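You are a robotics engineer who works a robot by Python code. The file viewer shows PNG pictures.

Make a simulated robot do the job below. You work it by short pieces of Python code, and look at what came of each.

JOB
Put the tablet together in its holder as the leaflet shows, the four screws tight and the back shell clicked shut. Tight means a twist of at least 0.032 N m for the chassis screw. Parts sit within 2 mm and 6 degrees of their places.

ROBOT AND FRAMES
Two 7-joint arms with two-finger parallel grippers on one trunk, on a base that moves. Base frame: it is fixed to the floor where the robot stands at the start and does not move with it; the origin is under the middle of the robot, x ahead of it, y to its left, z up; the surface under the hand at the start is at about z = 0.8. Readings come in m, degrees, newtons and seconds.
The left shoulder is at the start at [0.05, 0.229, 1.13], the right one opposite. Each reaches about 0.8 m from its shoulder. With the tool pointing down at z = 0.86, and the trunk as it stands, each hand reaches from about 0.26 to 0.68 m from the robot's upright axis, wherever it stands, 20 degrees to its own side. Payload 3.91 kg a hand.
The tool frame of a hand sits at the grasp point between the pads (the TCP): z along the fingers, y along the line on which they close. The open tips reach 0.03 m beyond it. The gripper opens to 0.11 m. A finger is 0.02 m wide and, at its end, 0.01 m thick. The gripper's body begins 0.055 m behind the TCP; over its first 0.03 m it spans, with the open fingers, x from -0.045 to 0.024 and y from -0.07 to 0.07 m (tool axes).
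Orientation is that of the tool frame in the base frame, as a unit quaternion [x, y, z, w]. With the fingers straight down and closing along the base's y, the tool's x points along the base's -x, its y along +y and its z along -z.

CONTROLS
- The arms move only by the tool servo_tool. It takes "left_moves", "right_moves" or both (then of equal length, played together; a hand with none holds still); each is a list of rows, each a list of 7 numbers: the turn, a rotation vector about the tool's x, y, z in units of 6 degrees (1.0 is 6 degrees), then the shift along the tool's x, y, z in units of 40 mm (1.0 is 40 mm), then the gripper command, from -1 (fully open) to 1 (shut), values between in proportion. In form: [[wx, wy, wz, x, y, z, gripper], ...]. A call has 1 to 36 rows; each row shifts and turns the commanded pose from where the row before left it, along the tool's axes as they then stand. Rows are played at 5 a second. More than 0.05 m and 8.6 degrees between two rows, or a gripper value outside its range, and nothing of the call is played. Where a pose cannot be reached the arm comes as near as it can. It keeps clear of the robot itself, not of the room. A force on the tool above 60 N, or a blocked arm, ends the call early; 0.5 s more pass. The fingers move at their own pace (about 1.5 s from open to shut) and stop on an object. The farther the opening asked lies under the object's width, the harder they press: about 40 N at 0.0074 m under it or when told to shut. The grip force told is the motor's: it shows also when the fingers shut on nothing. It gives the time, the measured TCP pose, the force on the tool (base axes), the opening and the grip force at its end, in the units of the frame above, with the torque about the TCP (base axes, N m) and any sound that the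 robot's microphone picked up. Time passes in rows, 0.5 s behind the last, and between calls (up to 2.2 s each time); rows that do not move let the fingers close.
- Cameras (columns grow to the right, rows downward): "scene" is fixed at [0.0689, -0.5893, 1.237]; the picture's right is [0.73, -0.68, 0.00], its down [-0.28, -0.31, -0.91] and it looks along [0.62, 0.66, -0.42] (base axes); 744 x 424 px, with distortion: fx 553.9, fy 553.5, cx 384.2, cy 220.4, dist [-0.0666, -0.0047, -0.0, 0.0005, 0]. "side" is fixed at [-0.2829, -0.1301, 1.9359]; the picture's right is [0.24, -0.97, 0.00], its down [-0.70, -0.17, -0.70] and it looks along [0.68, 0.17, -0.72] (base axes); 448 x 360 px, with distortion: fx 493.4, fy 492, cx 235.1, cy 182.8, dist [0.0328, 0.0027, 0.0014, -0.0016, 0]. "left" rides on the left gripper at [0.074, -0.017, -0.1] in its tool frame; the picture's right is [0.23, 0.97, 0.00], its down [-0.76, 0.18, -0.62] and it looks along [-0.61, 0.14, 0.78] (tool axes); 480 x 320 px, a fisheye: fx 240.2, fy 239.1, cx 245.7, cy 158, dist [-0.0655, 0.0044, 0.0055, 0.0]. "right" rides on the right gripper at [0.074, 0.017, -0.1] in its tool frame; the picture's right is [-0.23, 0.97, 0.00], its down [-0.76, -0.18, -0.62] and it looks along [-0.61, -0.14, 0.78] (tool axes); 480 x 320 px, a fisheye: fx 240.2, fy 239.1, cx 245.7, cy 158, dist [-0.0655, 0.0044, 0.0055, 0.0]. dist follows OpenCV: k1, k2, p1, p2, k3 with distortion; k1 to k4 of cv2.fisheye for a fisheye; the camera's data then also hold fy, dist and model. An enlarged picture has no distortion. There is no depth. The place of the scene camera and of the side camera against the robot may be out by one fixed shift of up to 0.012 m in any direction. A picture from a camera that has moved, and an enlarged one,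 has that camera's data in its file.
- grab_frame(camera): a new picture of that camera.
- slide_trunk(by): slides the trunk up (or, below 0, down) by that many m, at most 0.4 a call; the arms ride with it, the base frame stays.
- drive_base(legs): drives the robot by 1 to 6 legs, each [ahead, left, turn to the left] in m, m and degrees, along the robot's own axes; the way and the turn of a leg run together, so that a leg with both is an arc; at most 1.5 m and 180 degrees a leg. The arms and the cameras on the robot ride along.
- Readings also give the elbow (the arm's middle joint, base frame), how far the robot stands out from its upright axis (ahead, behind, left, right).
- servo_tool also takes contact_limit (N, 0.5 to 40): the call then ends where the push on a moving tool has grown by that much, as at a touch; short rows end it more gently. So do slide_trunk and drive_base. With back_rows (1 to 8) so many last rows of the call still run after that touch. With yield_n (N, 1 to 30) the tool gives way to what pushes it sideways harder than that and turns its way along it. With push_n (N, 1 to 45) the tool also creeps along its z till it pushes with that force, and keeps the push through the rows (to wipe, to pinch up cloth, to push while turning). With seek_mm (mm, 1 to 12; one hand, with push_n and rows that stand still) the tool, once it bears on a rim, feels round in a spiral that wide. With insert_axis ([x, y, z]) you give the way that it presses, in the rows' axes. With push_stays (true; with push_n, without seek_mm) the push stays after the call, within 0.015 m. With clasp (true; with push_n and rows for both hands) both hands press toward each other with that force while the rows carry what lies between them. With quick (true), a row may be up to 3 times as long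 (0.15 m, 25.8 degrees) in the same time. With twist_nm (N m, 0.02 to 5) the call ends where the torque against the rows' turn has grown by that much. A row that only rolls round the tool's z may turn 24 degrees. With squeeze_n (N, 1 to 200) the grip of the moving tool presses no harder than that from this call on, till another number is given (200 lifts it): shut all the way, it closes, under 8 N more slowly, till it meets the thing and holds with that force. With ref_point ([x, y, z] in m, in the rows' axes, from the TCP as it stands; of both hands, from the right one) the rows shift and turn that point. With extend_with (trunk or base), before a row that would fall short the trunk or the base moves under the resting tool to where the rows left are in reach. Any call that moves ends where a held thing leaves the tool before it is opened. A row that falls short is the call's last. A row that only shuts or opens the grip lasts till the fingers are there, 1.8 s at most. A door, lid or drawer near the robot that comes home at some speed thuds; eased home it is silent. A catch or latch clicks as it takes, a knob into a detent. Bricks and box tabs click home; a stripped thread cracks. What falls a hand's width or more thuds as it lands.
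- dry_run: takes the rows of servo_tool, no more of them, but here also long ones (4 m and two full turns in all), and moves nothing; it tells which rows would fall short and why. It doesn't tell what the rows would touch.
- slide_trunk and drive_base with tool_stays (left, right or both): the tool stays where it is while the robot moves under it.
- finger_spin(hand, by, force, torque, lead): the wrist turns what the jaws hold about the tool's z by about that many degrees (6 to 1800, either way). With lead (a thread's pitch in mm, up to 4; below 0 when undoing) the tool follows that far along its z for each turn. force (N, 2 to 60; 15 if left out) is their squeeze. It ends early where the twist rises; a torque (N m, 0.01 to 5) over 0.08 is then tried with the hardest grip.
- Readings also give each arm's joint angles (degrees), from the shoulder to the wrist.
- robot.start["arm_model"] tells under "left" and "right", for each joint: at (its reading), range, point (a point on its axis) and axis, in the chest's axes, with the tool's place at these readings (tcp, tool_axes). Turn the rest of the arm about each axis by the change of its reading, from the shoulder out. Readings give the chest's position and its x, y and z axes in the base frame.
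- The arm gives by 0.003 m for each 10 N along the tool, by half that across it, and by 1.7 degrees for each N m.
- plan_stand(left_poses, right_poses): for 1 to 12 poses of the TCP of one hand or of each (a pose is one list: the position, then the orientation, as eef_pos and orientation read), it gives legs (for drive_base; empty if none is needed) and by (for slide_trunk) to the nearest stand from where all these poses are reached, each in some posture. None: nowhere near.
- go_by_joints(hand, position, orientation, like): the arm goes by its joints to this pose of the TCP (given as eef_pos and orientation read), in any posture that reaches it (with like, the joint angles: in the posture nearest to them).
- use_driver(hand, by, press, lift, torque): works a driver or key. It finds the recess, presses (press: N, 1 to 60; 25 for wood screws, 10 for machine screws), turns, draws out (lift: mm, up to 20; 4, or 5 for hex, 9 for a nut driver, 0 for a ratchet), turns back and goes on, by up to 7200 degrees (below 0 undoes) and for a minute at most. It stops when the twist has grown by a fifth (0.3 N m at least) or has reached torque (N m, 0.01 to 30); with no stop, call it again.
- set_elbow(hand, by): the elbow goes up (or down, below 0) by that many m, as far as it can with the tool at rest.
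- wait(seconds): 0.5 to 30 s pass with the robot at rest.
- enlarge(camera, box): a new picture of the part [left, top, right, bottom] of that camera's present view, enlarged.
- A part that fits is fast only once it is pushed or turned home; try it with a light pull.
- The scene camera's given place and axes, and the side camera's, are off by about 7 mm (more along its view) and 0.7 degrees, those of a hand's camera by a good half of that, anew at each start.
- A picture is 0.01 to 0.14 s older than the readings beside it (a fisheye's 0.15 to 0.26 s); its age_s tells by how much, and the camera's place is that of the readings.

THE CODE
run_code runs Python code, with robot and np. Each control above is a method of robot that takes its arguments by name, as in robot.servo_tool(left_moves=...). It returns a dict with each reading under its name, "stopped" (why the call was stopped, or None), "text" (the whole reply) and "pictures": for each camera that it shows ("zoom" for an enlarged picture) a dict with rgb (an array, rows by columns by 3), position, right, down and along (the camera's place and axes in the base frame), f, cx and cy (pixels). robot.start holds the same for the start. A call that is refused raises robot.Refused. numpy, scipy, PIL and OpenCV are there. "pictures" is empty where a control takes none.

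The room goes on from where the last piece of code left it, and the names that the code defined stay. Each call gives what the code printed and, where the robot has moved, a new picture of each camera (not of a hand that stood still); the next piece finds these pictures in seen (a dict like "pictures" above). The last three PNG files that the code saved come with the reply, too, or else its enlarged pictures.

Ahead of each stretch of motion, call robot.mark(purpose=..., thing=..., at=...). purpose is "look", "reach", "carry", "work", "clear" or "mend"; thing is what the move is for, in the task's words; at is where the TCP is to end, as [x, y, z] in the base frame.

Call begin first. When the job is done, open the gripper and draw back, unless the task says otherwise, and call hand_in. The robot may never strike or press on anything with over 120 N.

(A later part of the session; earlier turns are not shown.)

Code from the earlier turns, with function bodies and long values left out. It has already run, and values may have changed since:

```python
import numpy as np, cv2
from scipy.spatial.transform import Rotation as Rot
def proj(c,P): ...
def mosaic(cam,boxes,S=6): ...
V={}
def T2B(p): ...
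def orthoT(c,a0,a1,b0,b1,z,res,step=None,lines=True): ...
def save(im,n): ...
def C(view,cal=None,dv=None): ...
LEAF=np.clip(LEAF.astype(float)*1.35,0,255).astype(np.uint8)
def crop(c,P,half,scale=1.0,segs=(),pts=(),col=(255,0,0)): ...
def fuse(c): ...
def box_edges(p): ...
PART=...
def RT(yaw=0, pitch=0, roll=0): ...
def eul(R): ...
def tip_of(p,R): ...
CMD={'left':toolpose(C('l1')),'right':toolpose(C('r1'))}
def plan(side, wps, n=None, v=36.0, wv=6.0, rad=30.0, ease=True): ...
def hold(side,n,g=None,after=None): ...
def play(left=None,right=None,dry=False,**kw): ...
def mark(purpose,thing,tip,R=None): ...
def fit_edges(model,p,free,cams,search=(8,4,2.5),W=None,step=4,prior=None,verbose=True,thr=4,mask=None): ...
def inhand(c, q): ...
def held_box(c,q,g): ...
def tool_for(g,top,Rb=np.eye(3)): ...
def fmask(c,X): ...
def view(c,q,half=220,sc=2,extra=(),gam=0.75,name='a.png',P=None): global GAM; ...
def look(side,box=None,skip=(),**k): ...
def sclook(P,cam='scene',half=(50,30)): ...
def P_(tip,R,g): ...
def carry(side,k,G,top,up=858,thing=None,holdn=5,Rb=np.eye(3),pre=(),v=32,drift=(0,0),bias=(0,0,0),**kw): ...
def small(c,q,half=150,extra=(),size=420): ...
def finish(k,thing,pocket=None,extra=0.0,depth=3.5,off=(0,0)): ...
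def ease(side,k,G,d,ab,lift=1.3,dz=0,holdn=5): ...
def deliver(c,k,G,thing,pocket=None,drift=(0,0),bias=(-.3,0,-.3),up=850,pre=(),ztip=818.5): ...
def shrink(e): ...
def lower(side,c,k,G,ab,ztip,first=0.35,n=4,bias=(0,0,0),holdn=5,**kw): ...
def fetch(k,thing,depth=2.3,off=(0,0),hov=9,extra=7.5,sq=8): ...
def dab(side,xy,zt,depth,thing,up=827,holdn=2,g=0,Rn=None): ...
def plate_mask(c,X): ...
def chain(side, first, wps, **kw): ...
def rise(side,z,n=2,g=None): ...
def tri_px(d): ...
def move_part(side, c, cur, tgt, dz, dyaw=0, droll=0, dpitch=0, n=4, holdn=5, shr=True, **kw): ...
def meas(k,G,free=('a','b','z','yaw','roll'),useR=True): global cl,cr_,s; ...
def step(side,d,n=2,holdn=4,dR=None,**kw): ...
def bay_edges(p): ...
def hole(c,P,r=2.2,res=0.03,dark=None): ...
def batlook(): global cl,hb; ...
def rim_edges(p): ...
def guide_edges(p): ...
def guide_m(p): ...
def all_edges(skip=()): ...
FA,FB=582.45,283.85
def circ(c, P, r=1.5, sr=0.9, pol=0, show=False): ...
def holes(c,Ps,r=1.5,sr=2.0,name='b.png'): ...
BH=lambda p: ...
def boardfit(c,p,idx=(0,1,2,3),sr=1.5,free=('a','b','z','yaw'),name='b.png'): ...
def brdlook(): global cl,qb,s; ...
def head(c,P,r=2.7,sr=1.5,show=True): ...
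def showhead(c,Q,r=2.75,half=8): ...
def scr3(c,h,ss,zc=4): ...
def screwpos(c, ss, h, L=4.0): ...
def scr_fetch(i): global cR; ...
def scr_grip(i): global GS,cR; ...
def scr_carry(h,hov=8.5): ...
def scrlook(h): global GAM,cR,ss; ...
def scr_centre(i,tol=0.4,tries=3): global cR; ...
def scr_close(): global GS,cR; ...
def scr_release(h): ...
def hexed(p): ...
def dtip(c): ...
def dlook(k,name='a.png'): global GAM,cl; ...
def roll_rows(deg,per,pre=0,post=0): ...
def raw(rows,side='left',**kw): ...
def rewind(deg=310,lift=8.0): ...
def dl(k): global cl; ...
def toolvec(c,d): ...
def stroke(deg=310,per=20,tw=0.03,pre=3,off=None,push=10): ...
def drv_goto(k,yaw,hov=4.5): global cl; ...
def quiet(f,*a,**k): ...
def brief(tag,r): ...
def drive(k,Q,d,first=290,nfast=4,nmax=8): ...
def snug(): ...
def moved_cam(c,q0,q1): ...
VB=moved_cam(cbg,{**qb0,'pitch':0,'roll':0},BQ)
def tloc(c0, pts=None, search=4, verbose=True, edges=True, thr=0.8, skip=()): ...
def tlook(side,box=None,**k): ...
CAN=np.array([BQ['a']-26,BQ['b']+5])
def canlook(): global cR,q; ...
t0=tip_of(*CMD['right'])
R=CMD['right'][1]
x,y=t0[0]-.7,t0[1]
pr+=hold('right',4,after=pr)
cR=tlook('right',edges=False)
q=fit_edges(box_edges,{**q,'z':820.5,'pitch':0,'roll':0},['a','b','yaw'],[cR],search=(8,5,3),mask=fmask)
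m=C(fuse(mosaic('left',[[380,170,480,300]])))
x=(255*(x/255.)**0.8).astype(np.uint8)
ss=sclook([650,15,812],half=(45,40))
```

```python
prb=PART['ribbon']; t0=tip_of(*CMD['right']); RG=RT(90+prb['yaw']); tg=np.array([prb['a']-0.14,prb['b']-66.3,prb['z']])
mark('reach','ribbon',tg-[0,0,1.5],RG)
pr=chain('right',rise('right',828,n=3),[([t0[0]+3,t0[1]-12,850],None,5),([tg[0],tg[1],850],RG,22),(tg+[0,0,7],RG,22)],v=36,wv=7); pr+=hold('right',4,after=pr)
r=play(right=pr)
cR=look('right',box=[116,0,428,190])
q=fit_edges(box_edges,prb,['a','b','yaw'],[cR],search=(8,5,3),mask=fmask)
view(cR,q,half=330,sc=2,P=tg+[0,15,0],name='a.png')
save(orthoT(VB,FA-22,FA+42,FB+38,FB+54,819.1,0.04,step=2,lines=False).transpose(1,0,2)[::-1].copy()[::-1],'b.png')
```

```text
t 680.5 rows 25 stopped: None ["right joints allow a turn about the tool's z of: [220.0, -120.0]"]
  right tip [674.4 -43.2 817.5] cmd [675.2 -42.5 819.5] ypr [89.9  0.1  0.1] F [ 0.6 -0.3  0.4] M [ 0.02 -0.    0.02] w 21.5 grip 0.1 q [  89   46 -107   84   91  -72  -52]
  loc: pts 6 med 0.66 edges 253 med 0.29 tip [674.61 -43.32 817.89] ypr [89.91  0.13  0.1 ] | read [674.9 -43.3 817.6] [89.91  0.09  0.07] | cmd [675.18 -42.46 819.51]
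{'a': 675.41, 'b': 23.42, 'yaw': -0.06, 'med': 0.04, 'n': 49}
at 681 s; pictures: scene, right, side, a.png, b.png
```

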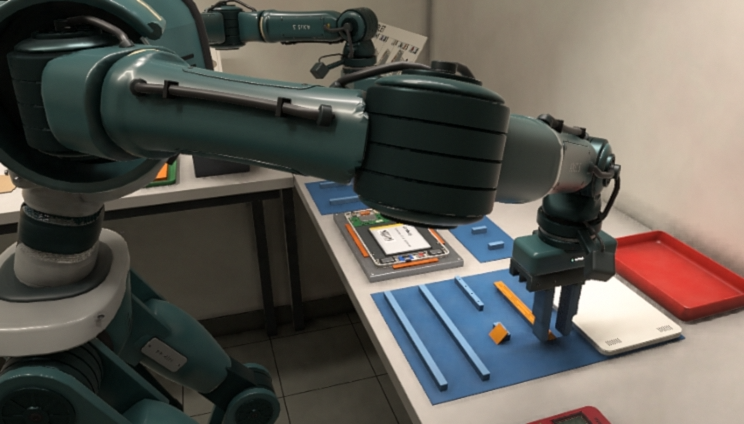

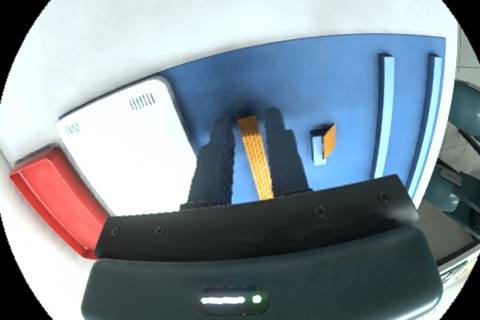

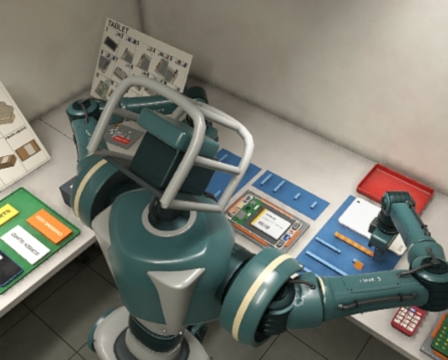

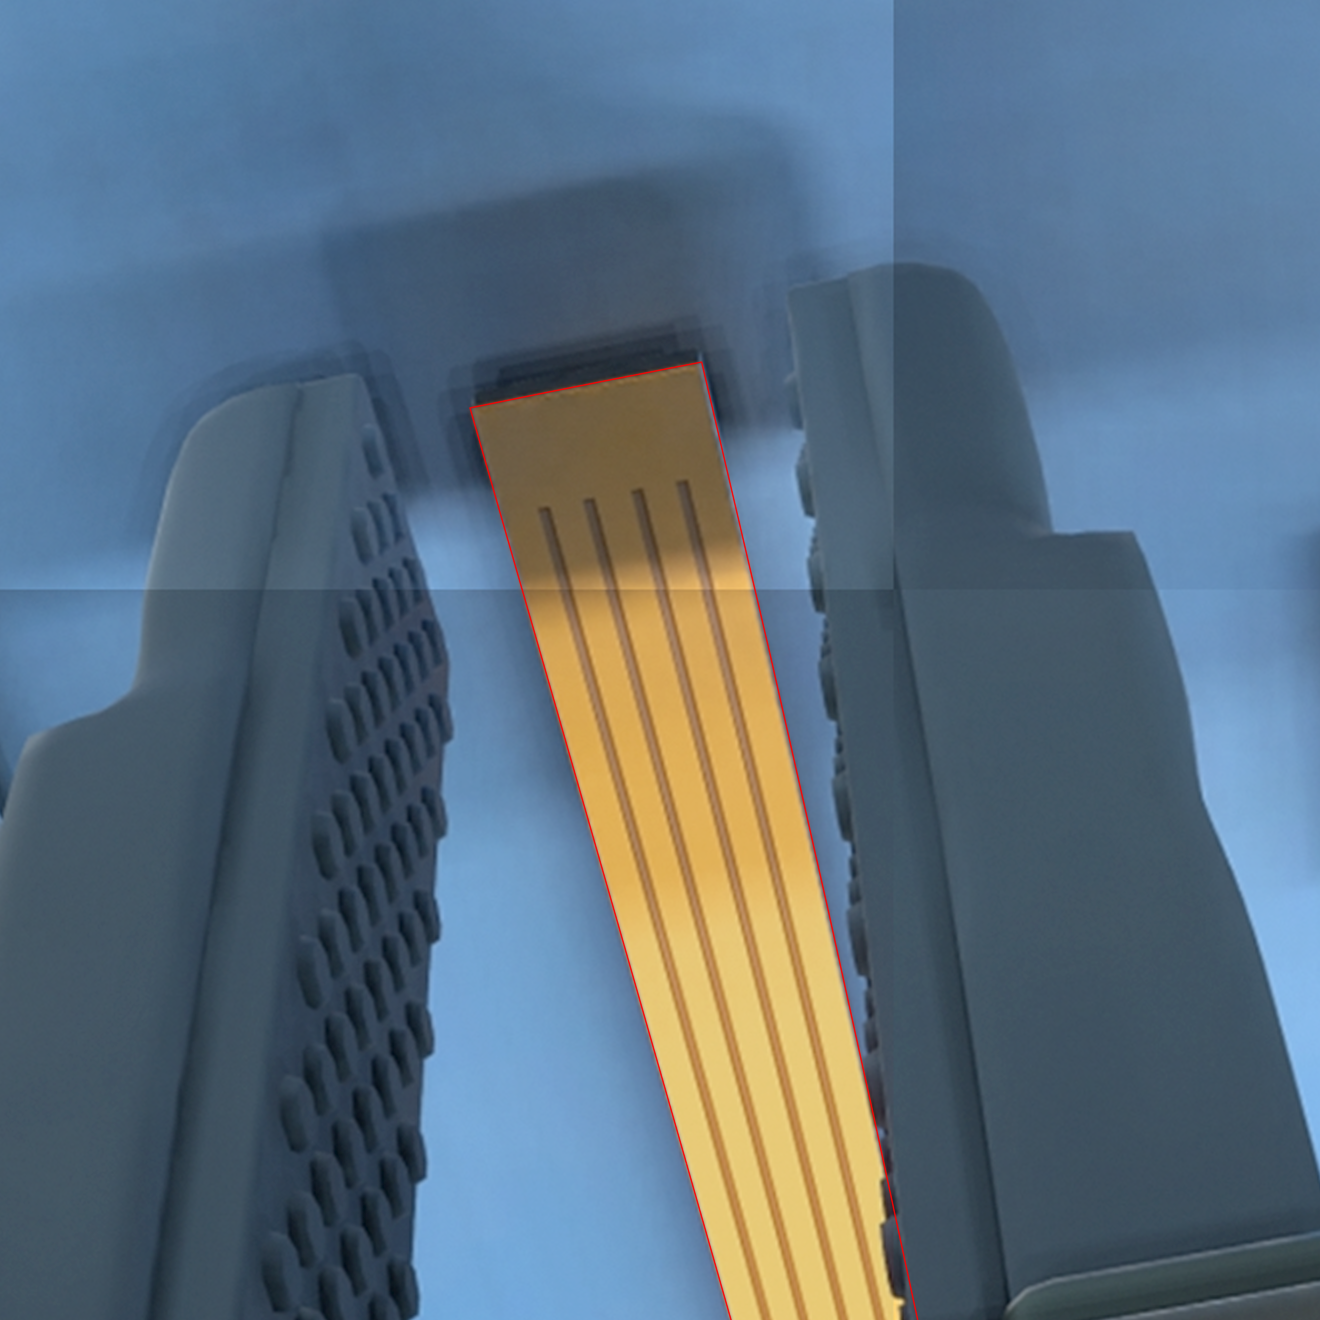

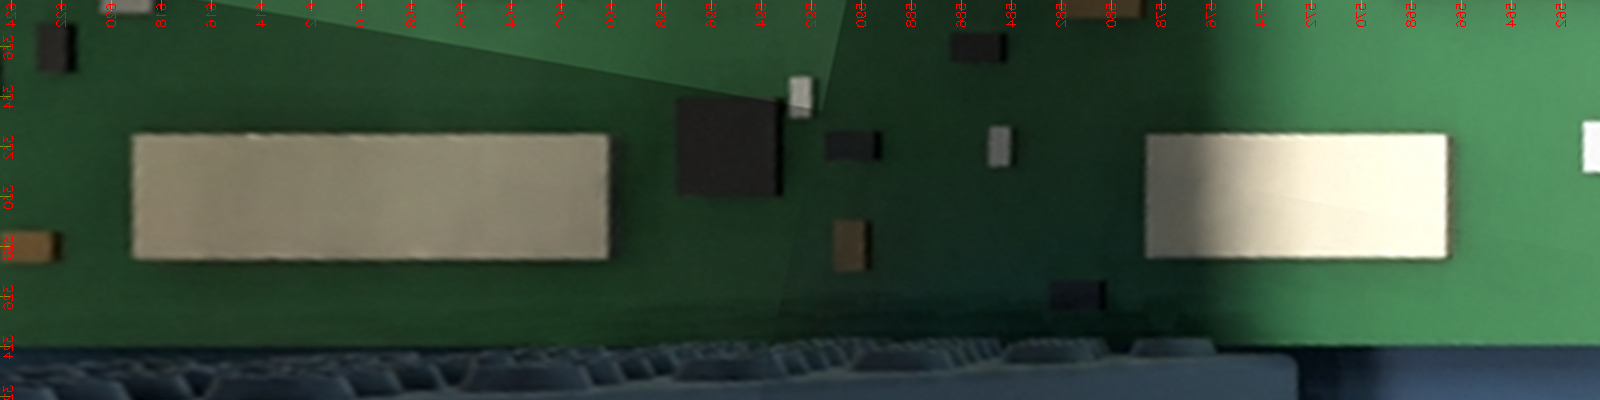

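```python
import inspect
print(q, tg, cR['tip'], eul(cR['R']))
g=robot.grab_frame(camera='right')['pictures']['right']['rgb']; s_=robot.grab_frame(camera='scene')['pictures']['scene']['rgb']; sd=robot.grab_frame(camera='side')['pictures']['side']['rgb']
save(cv2.resize(s_,None,fx=1.6,fy=1.6,interpolation=cv2.INTER_CUBIC),'a.png')
save(cv2.resize(g,None,fx=2,fy=2,interpolation=cv2.INTER_CUBIC),'b.png')
view(cR,q,half=330,sc=1.4,P=[675.3,-42,812.5],name='c.png')
print([k for k in V.keys()])
import os; print(sorted(os.listdir('.')))
```

```text
{'a': 675.4059504433006, 'b': 23.418690131588882, 'z': 812.5126114418542, 'la': 13.13370684665476, 'lb': 139.96789460628708, 'h': 0.3, 'yaw': -0.0569499052098925, 'pitch': 0, 'roll': 0, 'toponly': 1, 'name': 'ribbon', 'med': 0.04361655923952794, 'n': 49, 'noloc': 1} [675.1834 -42.4573 812.5126] [674.6149 -43.3183 817.8891] [89.9055  0.1346  0.1015]
['sc0', 'si0', 'l0', 'r0', 'leaf', 'sc1', 'si1', 'l1', 'r1', 'rf0', 'lf0', 'r2', 'r3', 'r4', 'sc4', 'sc5', 'l2']
['.link', '.mark', '.new', '.shown', 'a.png', 'b.png', 'c.png', 'now.json', 'pics', 'printed.txt', 's.png']
at 681 s; pictures: a.png, b.png, c.png
```

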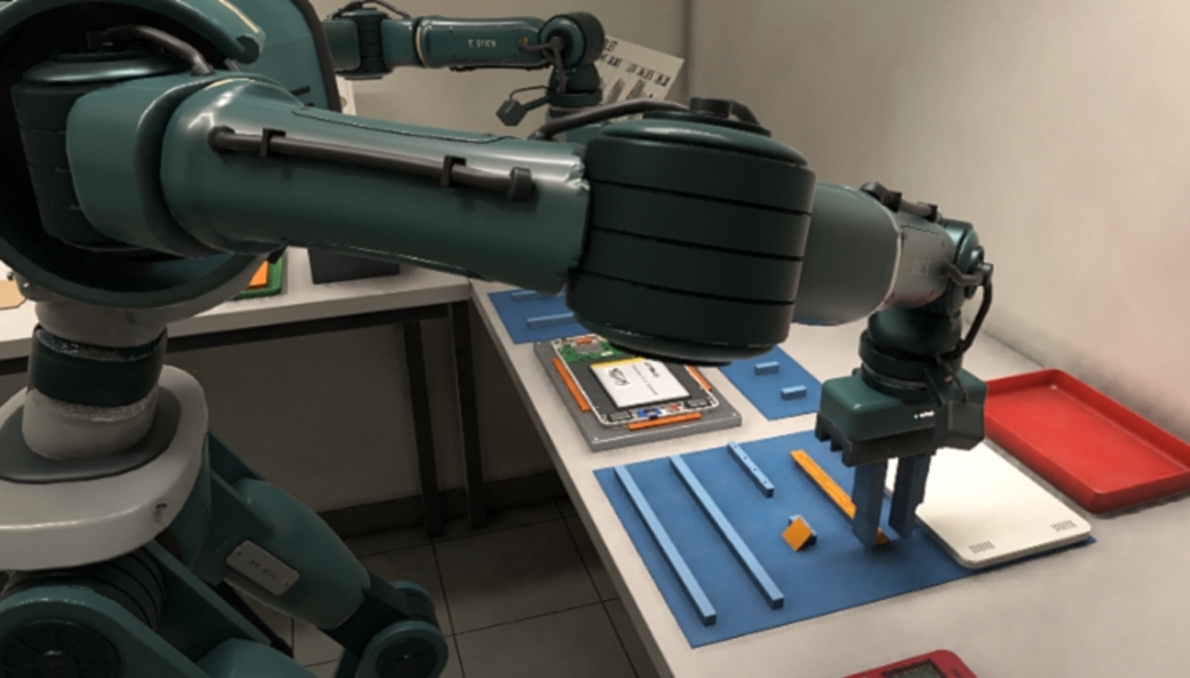

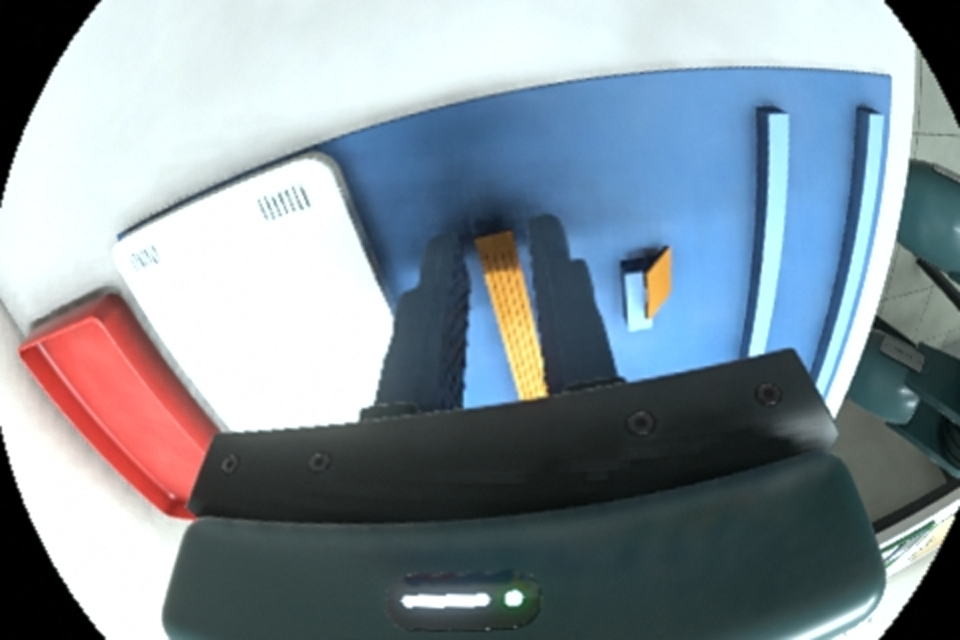

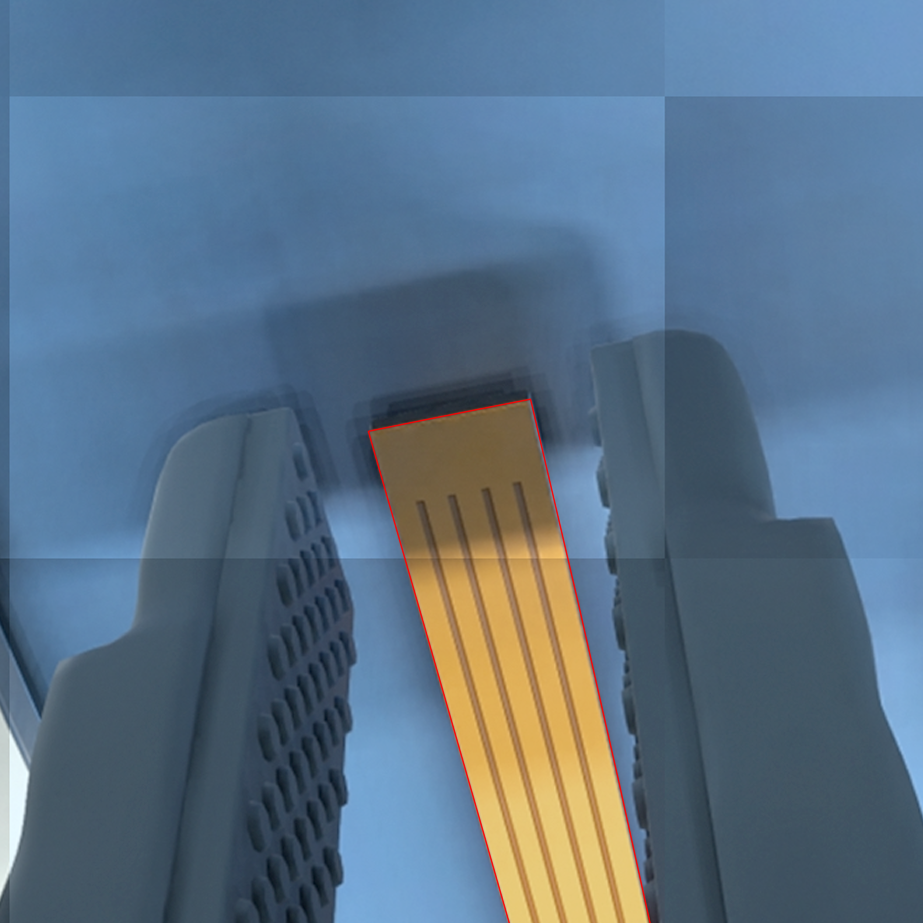

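```python
print(V['leaf']['rgb'].shape, V['leaf']['cam'])
lf=V['leaf']; ys,xs=np.nonzero(lf['ok']); im=lf['rgb'][ys.min():ys.max(),xs.min():xs.max()]; print(im.shape); save(im,'a.png')
print(os.listdir('pics')[:10])
for k in ('sc0','sc4','sc5'):
    c=C(k); print(k,proj(c,T2B([675,23,812])))
c=C('sc0'); im,_=crop(c,T2B([665,10,810]),480,1.3); save(im,'b.png')
print([ (r if not isinstance(r,dict) else {k:round(v,1) for k,v in r.items() if k in('a','b','z','la','lb','h')}) for r in (RAILS.values() if isinstance(globals().get('RAILS'),dict) else globals().get('RAILS',[]))])
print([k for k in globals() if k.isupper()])
```

```text
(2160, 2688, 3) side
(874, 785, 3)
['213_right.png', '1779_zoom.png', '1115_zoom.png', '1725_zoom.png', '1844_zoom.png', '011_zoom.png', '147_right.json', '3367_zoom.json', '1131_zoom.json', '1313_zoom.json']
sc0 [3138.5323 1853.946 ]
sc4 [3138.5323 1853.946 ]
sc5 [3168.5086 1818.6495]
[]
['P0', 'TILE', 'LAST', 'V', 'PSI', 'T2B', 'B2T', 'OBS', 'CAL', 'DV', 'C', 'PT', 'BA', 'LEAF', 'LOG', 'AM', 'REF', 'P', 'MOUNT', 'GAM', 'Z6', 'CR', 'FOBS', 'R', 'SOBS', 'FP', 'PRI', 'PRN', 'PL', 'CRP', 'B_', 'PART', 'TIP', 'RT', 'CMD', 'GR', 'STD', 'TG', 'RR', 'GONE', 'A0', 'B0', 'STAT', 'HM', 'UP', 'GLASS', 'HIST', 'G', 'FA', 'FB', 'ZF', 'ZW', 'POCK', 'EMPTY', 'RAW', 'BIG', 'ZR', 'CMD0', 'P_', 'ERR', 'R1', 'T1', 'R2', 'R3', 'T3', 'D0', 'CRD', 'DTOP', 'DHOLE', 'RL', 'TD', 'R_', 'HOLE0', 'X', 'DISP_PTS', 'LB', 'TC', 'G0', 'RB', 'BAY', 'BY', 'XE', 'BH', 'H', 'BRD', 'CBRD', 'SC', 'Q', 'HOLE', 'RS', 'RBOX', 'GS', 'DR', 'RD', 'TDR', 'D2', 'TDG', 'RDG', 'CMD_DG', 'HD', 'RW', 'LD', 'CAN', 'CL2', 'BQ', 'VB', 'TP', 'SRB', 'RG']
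at 681 s; pictures: a.png, b.png
```

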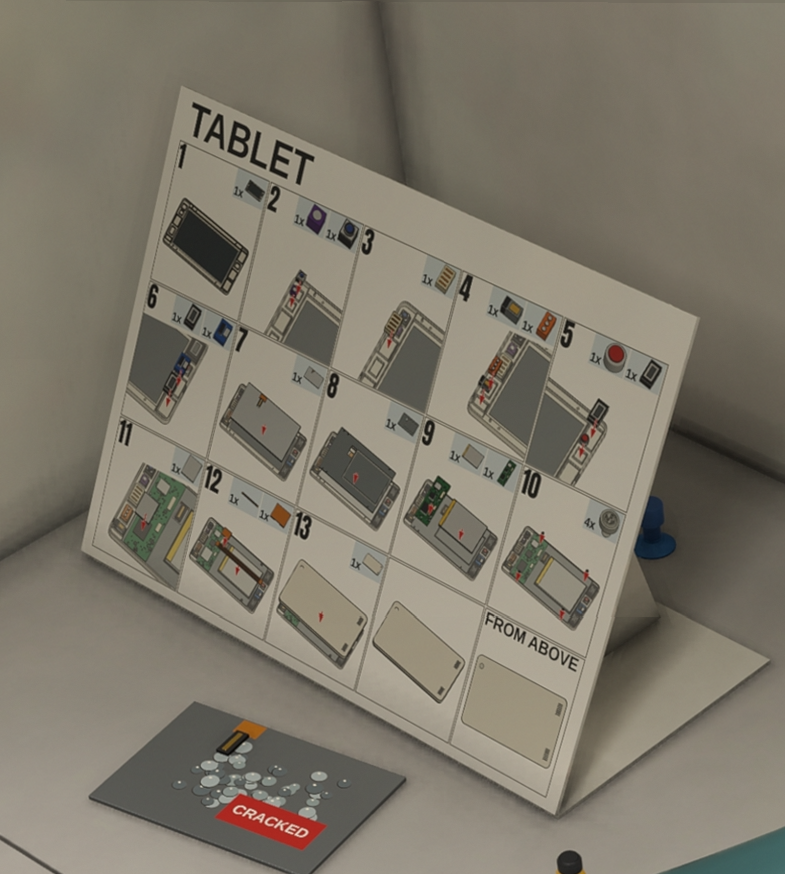

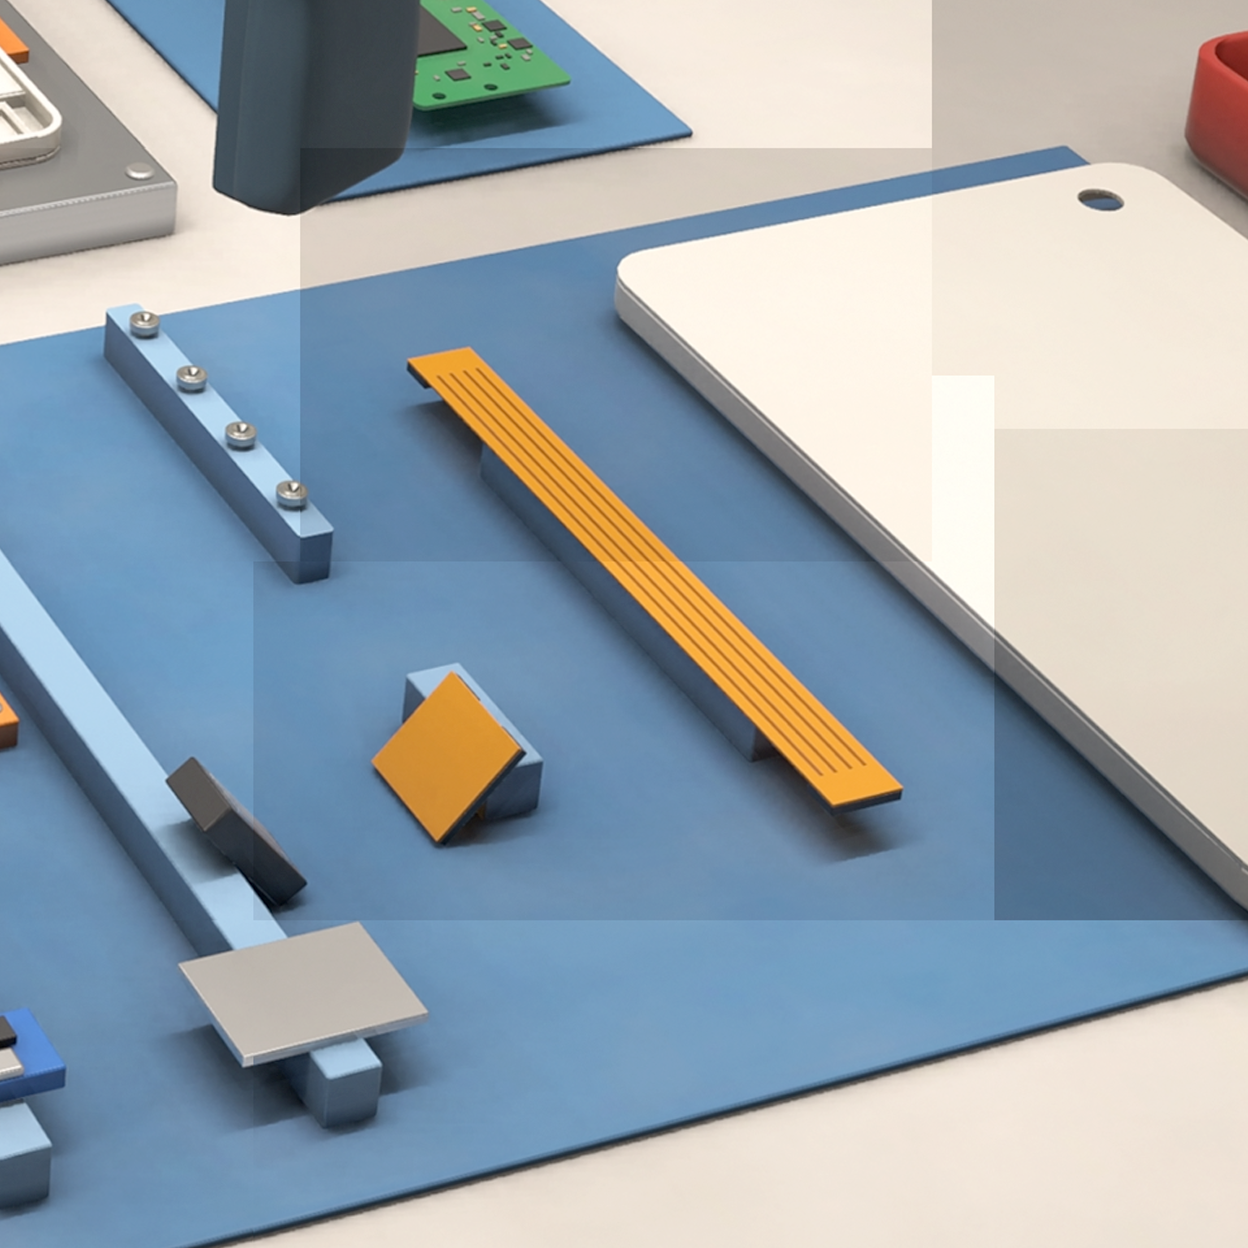

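```python
mark('reach','ribbon cable',[675.3,-43.3,811.0],RG)
r=step('right',[0.45,0,-6.3],n=3,holdn=4)
cR=look('right'); print(cR['tip'].round(2),eul(cR['R']).round(2))
q=fit_edges(box_edges,q,['a','b','yaw'],[cR],search=(6,4,3),mask=fmask,step=8); print({k:round(q[k],2) for k in('a','b','z','yaw','med','n')})
view(cR,q,half=330,sc=1.4,P=[675.3,-42,812.5],name='c.png');
```

```text
t 682.0 rows 7 stopped: None ["right joints allow a turn about the tool's z of: [220.0, -120.0]"]
  right tip [676.9 -42.5 811.8] cmd [675.6 -42.5 813.2] ypr [89.9  0.1  0.1] F [-0.   0.1  0. ] M [ 0.   -0.01 -0.02] w 21.5 grip 0.1 q [  88   45 -107   84   91  -72  -52]
  loc: pts 5 med 0.59 edges 215 med 0.26 tip [676.   -42.7  812.11] ypr [89.87  0.14  0.06] | read [676.4 -42.5 811.4] [89.93  0.1   0.06] | cmd [675.63 -42.46 813.21]
[676.   -42.7  812.11] [89.87  0.14  0.06]
{'a': 675.5, 'b': 23.36, 'yaw': -0.18, 'med': 0.08, 'n': 23}
{'a': 675.5, 'b': 23.36, 'z': 812.51, 'yaw': -0.18, 'med': 0.08, 'n': 23}
at 682 s; pictures: scene, right, side, c.png
```

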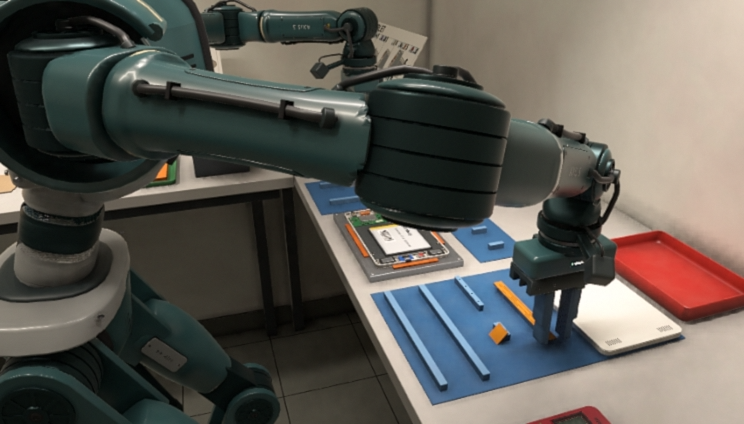

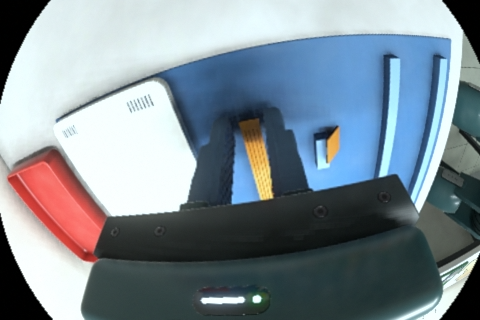

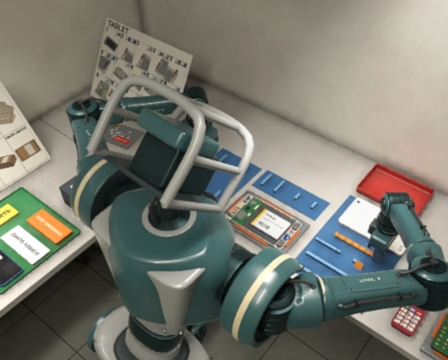

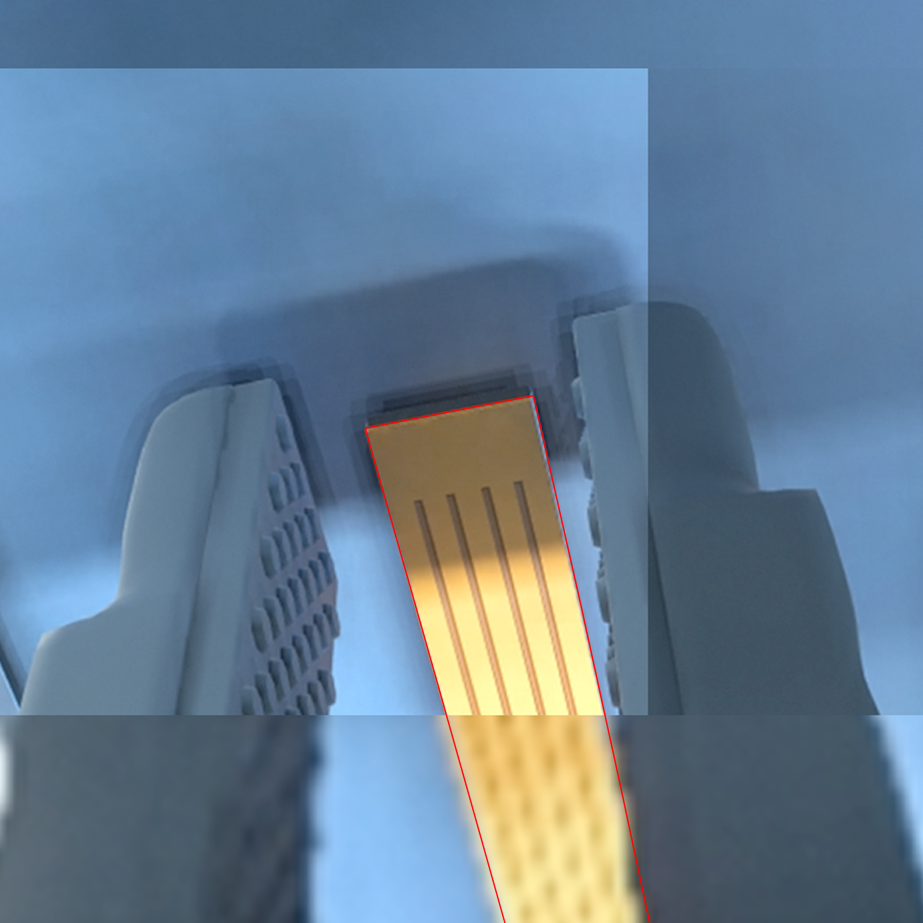

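```python
t0=tip_of(*CMD['right']); R=CMD['right'][1]
pr=[P_(t0+[-.2,0,-.7],R,21.5),P_(t0+[-.3,0,-1.15],R,21.5),P_(t0+[-.3,0,-1.15],R,21.5)]
pr+=hold('right',6,g=0,after=pr)
r=play(right=pr,squeeze_n=8)
cR=look('right'); print(cR['tip'].round(2),eul(cR['R']).round(2))
q=fit_edges(box_edges,q,['a','b','yaw'],[cR],search=(6,4,3),mask=fmask,step=8); print({k:round(q[k],2) for k in('a','b','z','yaw','med','n')})
view(cR,q,half=330,sc=1.4,P=[675.3,-42,812.5],name='c.png');
s=sclook([675,23,812],half=(60,50)); view(s,q,half=330,sc=1.4,name='b.png');
```

```text
t 684.5 rows 9 stopped: None ["right joints allow a turn about the tool's z of: [220.0, -120.0]"]
  right tip [675.8 -42.9 812. ] cmd [675.3 -42.5 812.1] ypr [89.9  0.1  0.1] F [-0.5 -0.2 -0.2] M [0.03 0.01 0.  ] w 12.7 grip 8.7 q [  88   45 -107   83   91  -72  -52]
  loc: pts 4 med 0.65 edges 209 med 0.28 tip [676.07 -42.77 811.16] ypr [89.85  0.16  0.04] | read [675.9 -43.  811.9] [89.86  0.12  0.07] | cmd [675.33 -42.46 812.06]
[676.07 -42.77 811.16] [89.85  0.16  0.04]
{'a': 676.25, 'b': 23.38, 'yaw': -0.27, 'med': 0.09, 'n': 21}
{'a': 676.25, 'b': 23.38, 'z': 812.51, 'yaw': -0.27, 'med': 0.09, 'n': 21}
at 685 s; pictures: scene, right, side, c.png, b.png
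```

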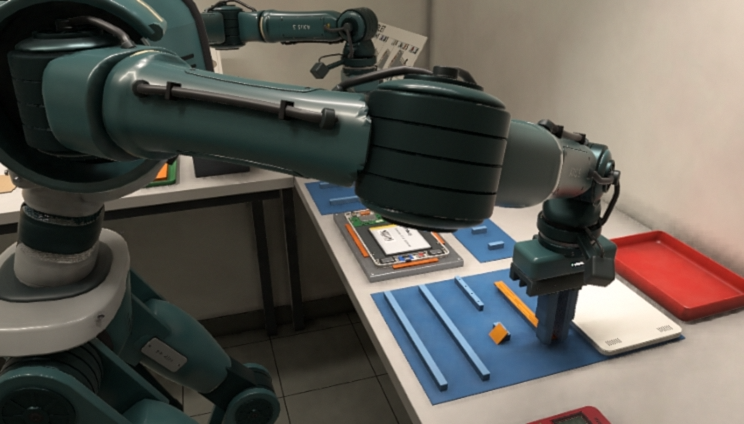

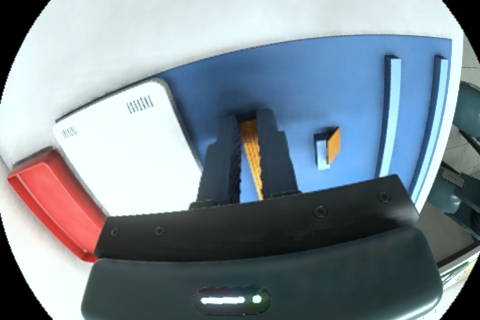

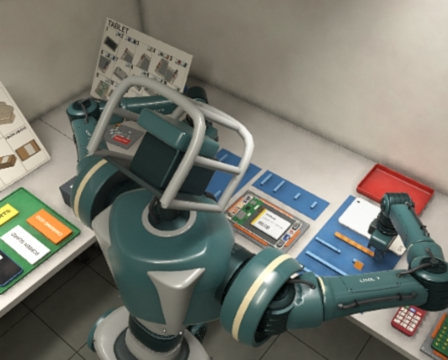

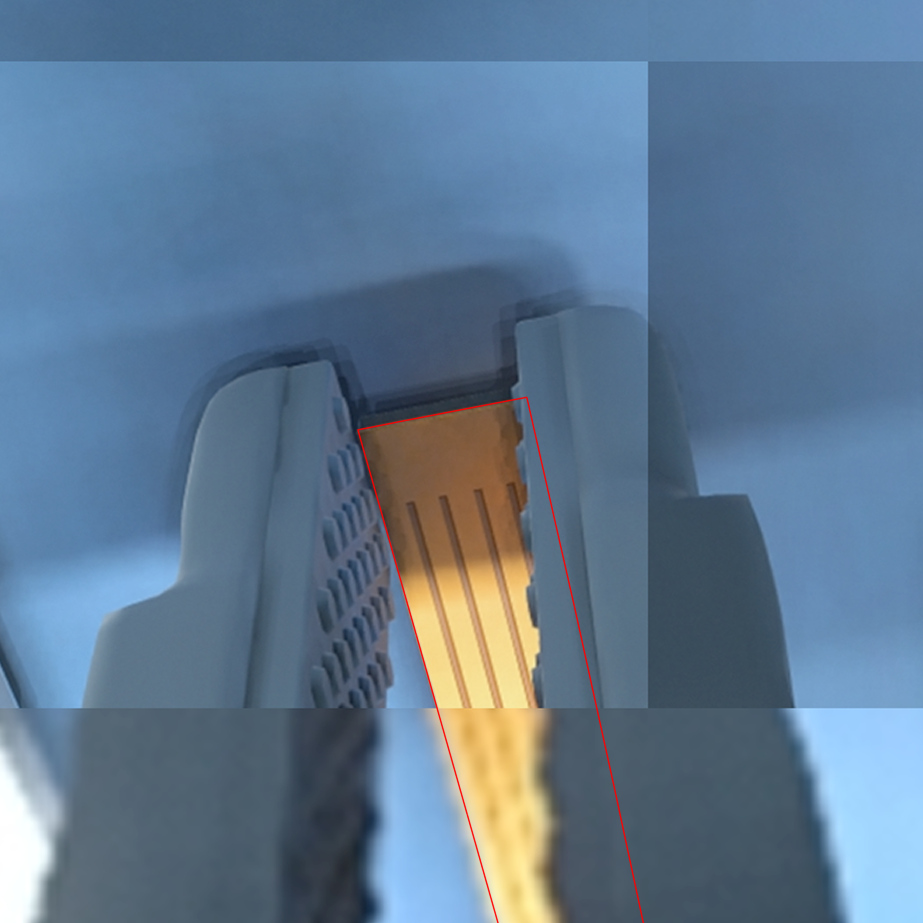

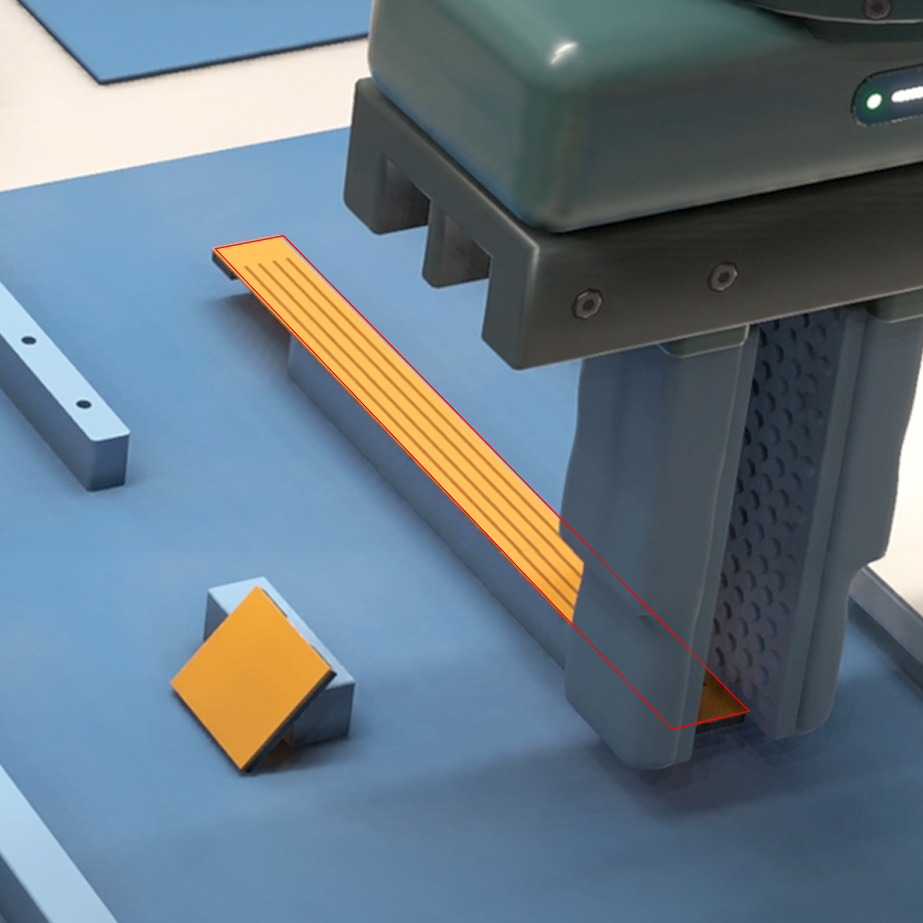

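```python
q2=fit_edges(box_edges,q,['a','b','yaw'],[cR,s],search=(6,4,3),mask=fmask,step=8); print({k:round(q2[k],2) for k in('a','b','z','yaw','med','n')})
G=inhand(cR,q2); print(G['t'],Rot.from_matrix(G['R']).as_euler('ZYX',degrees=True))
tt,Rt=tool_for(G,[572.5,263.7,821.3]); print(tt,eul(Rt))
mark('carry','ribbon cable',tt,Rt)
pr=rise('right',838,n=5); pr+=hold('right',3,after=pr)
r=play(right=pr)
cR=look('right'); hb=held_box(cR,q2,G)
view(cR,hb,half=330,sc=1.4,P=cR['tip'],name='c.png');
s=sclook([675,23,835],half=(60,50)); view(s,hb,half=330,sc=1.4,name='b.png');
```

```text
{'a': 676.02, 'b': 23.38, 'yaw': -0.01, 'med': 0.13, 'n': 104}
{'a': 676.02, 'b': 23.38, 'z': 812.51, 'yaw': -0.01, 'med': 0.13, 'n': 104}
[-66.1445   0.2262  -1.5381] [ -90.1394    0.0434 -179.8388]
[572.5641 197.5511 819.948 ] [89.8606  0.1613  0.043 ]
t 686.2 rows 8 stopped: None ["right joints allow a turn about the tool's z of: [220.0, -120.0]"]
  right tip [677.4 -43.9 837.4] cmd [675.3 -42.5 838. ] ypr [89.9  0.1  0.1] F [-0.3 -0.   0.6] M [-0.02 -0.05 -0.01] w 12.7 grip 8.3 q [  90   46 -106   85   92  -75  -52]
  loc: pts 5 med 0.56 edges 359 med 0.17 tip [677.19 -43.84 837.87] ypr [89.84  0.13  0.  ] | read [677.3 -43.7 837.4] [89.9   0.09  0.07] | cmd [675.33 -42.46 838.  ]
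at 686 s; pictures: scene, right, side, c.png, b.png
```

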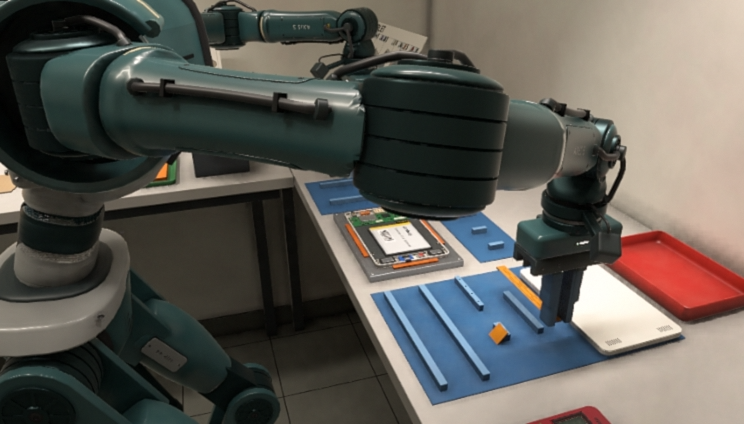

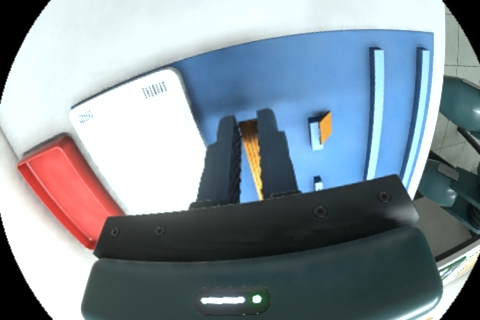

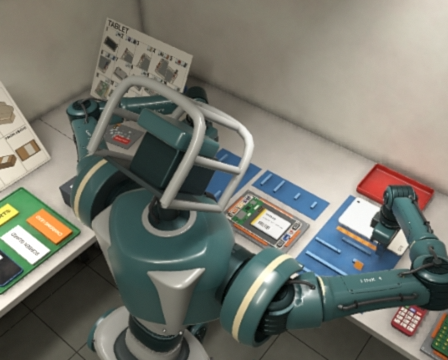

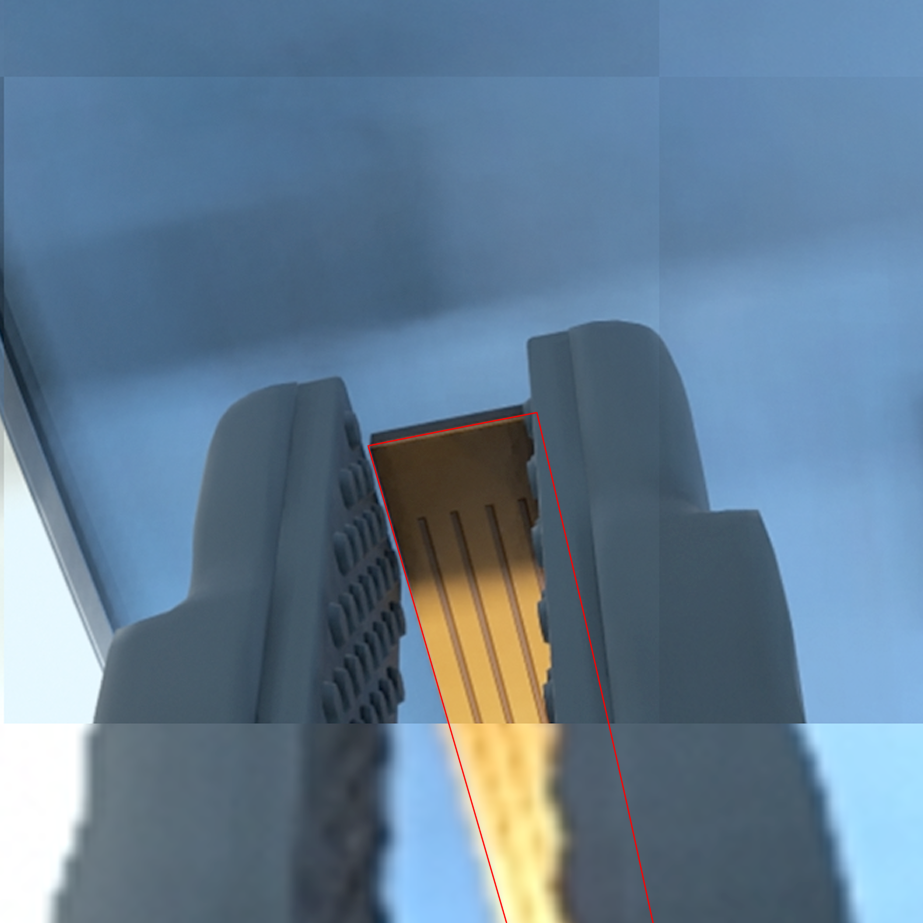

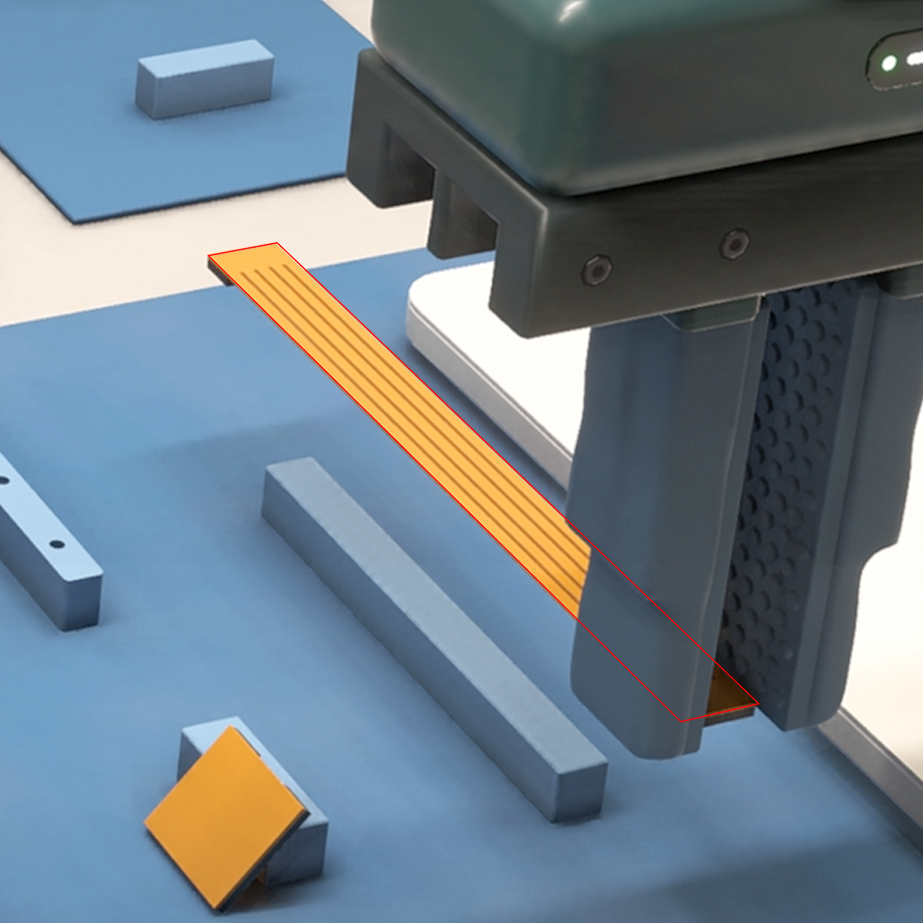

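```python
pr=plan('right',[([640,40,846],Rt,None),([572.6,190,842],Rt,None),(tt+[0,0,9.5],Rt,None)],v=30,rad=25); pr+=hold('right',5,after=pr)
play(right=pr,dry=True)
r=play(right=pr)
cR=look('right'); hb=held_box(cR,q2,G); print({k:round(hb[k],2) for k in('a','b','z','yaw','pitch','roll')})
view(cR,hb,half=330,sc=1.4,P=cR['tip'],name='c.png');
s=sclook([572,263,825],half=(60,45)); view(s,hb,half=300,sc=1.6,name='b.png');
```

```text
17 rows: every row is in reach
t 689.7 rows 17 stopped: None ["right joints allow a turn about the tool's z of: [180.0, -160.0]"]
  right tip [574.3 196.1 827.4] cmd [572.6 197.6 829.4] ypr [89.9  0.1  0.1] F [-0.4  0.2  0.1] M [-0.   -0.02  0.01] w 12.7 grip 8.5 q [  89   20 -104  101   86  -76  -10]
  loc: pts 4 med 0.64 edges 351 med 0.26 tip [574.4  195.83 828.07] ypr [89.88  0.19  0.05] | read [574.1 196.  827.3] [89.86  0.14  0.09] | cmd [572.56 197.55 829.45]
{'a': np.float64(574.31), 'b': np.float64(261.98), 'z': np.float64(829.39), 'yaw': np.float64(0.02), 'pitch': np.float64(0.01), 'roll': np.float64(-0.03)}
at 690 s; pictures: scene, right, side, c.png, b.png
```

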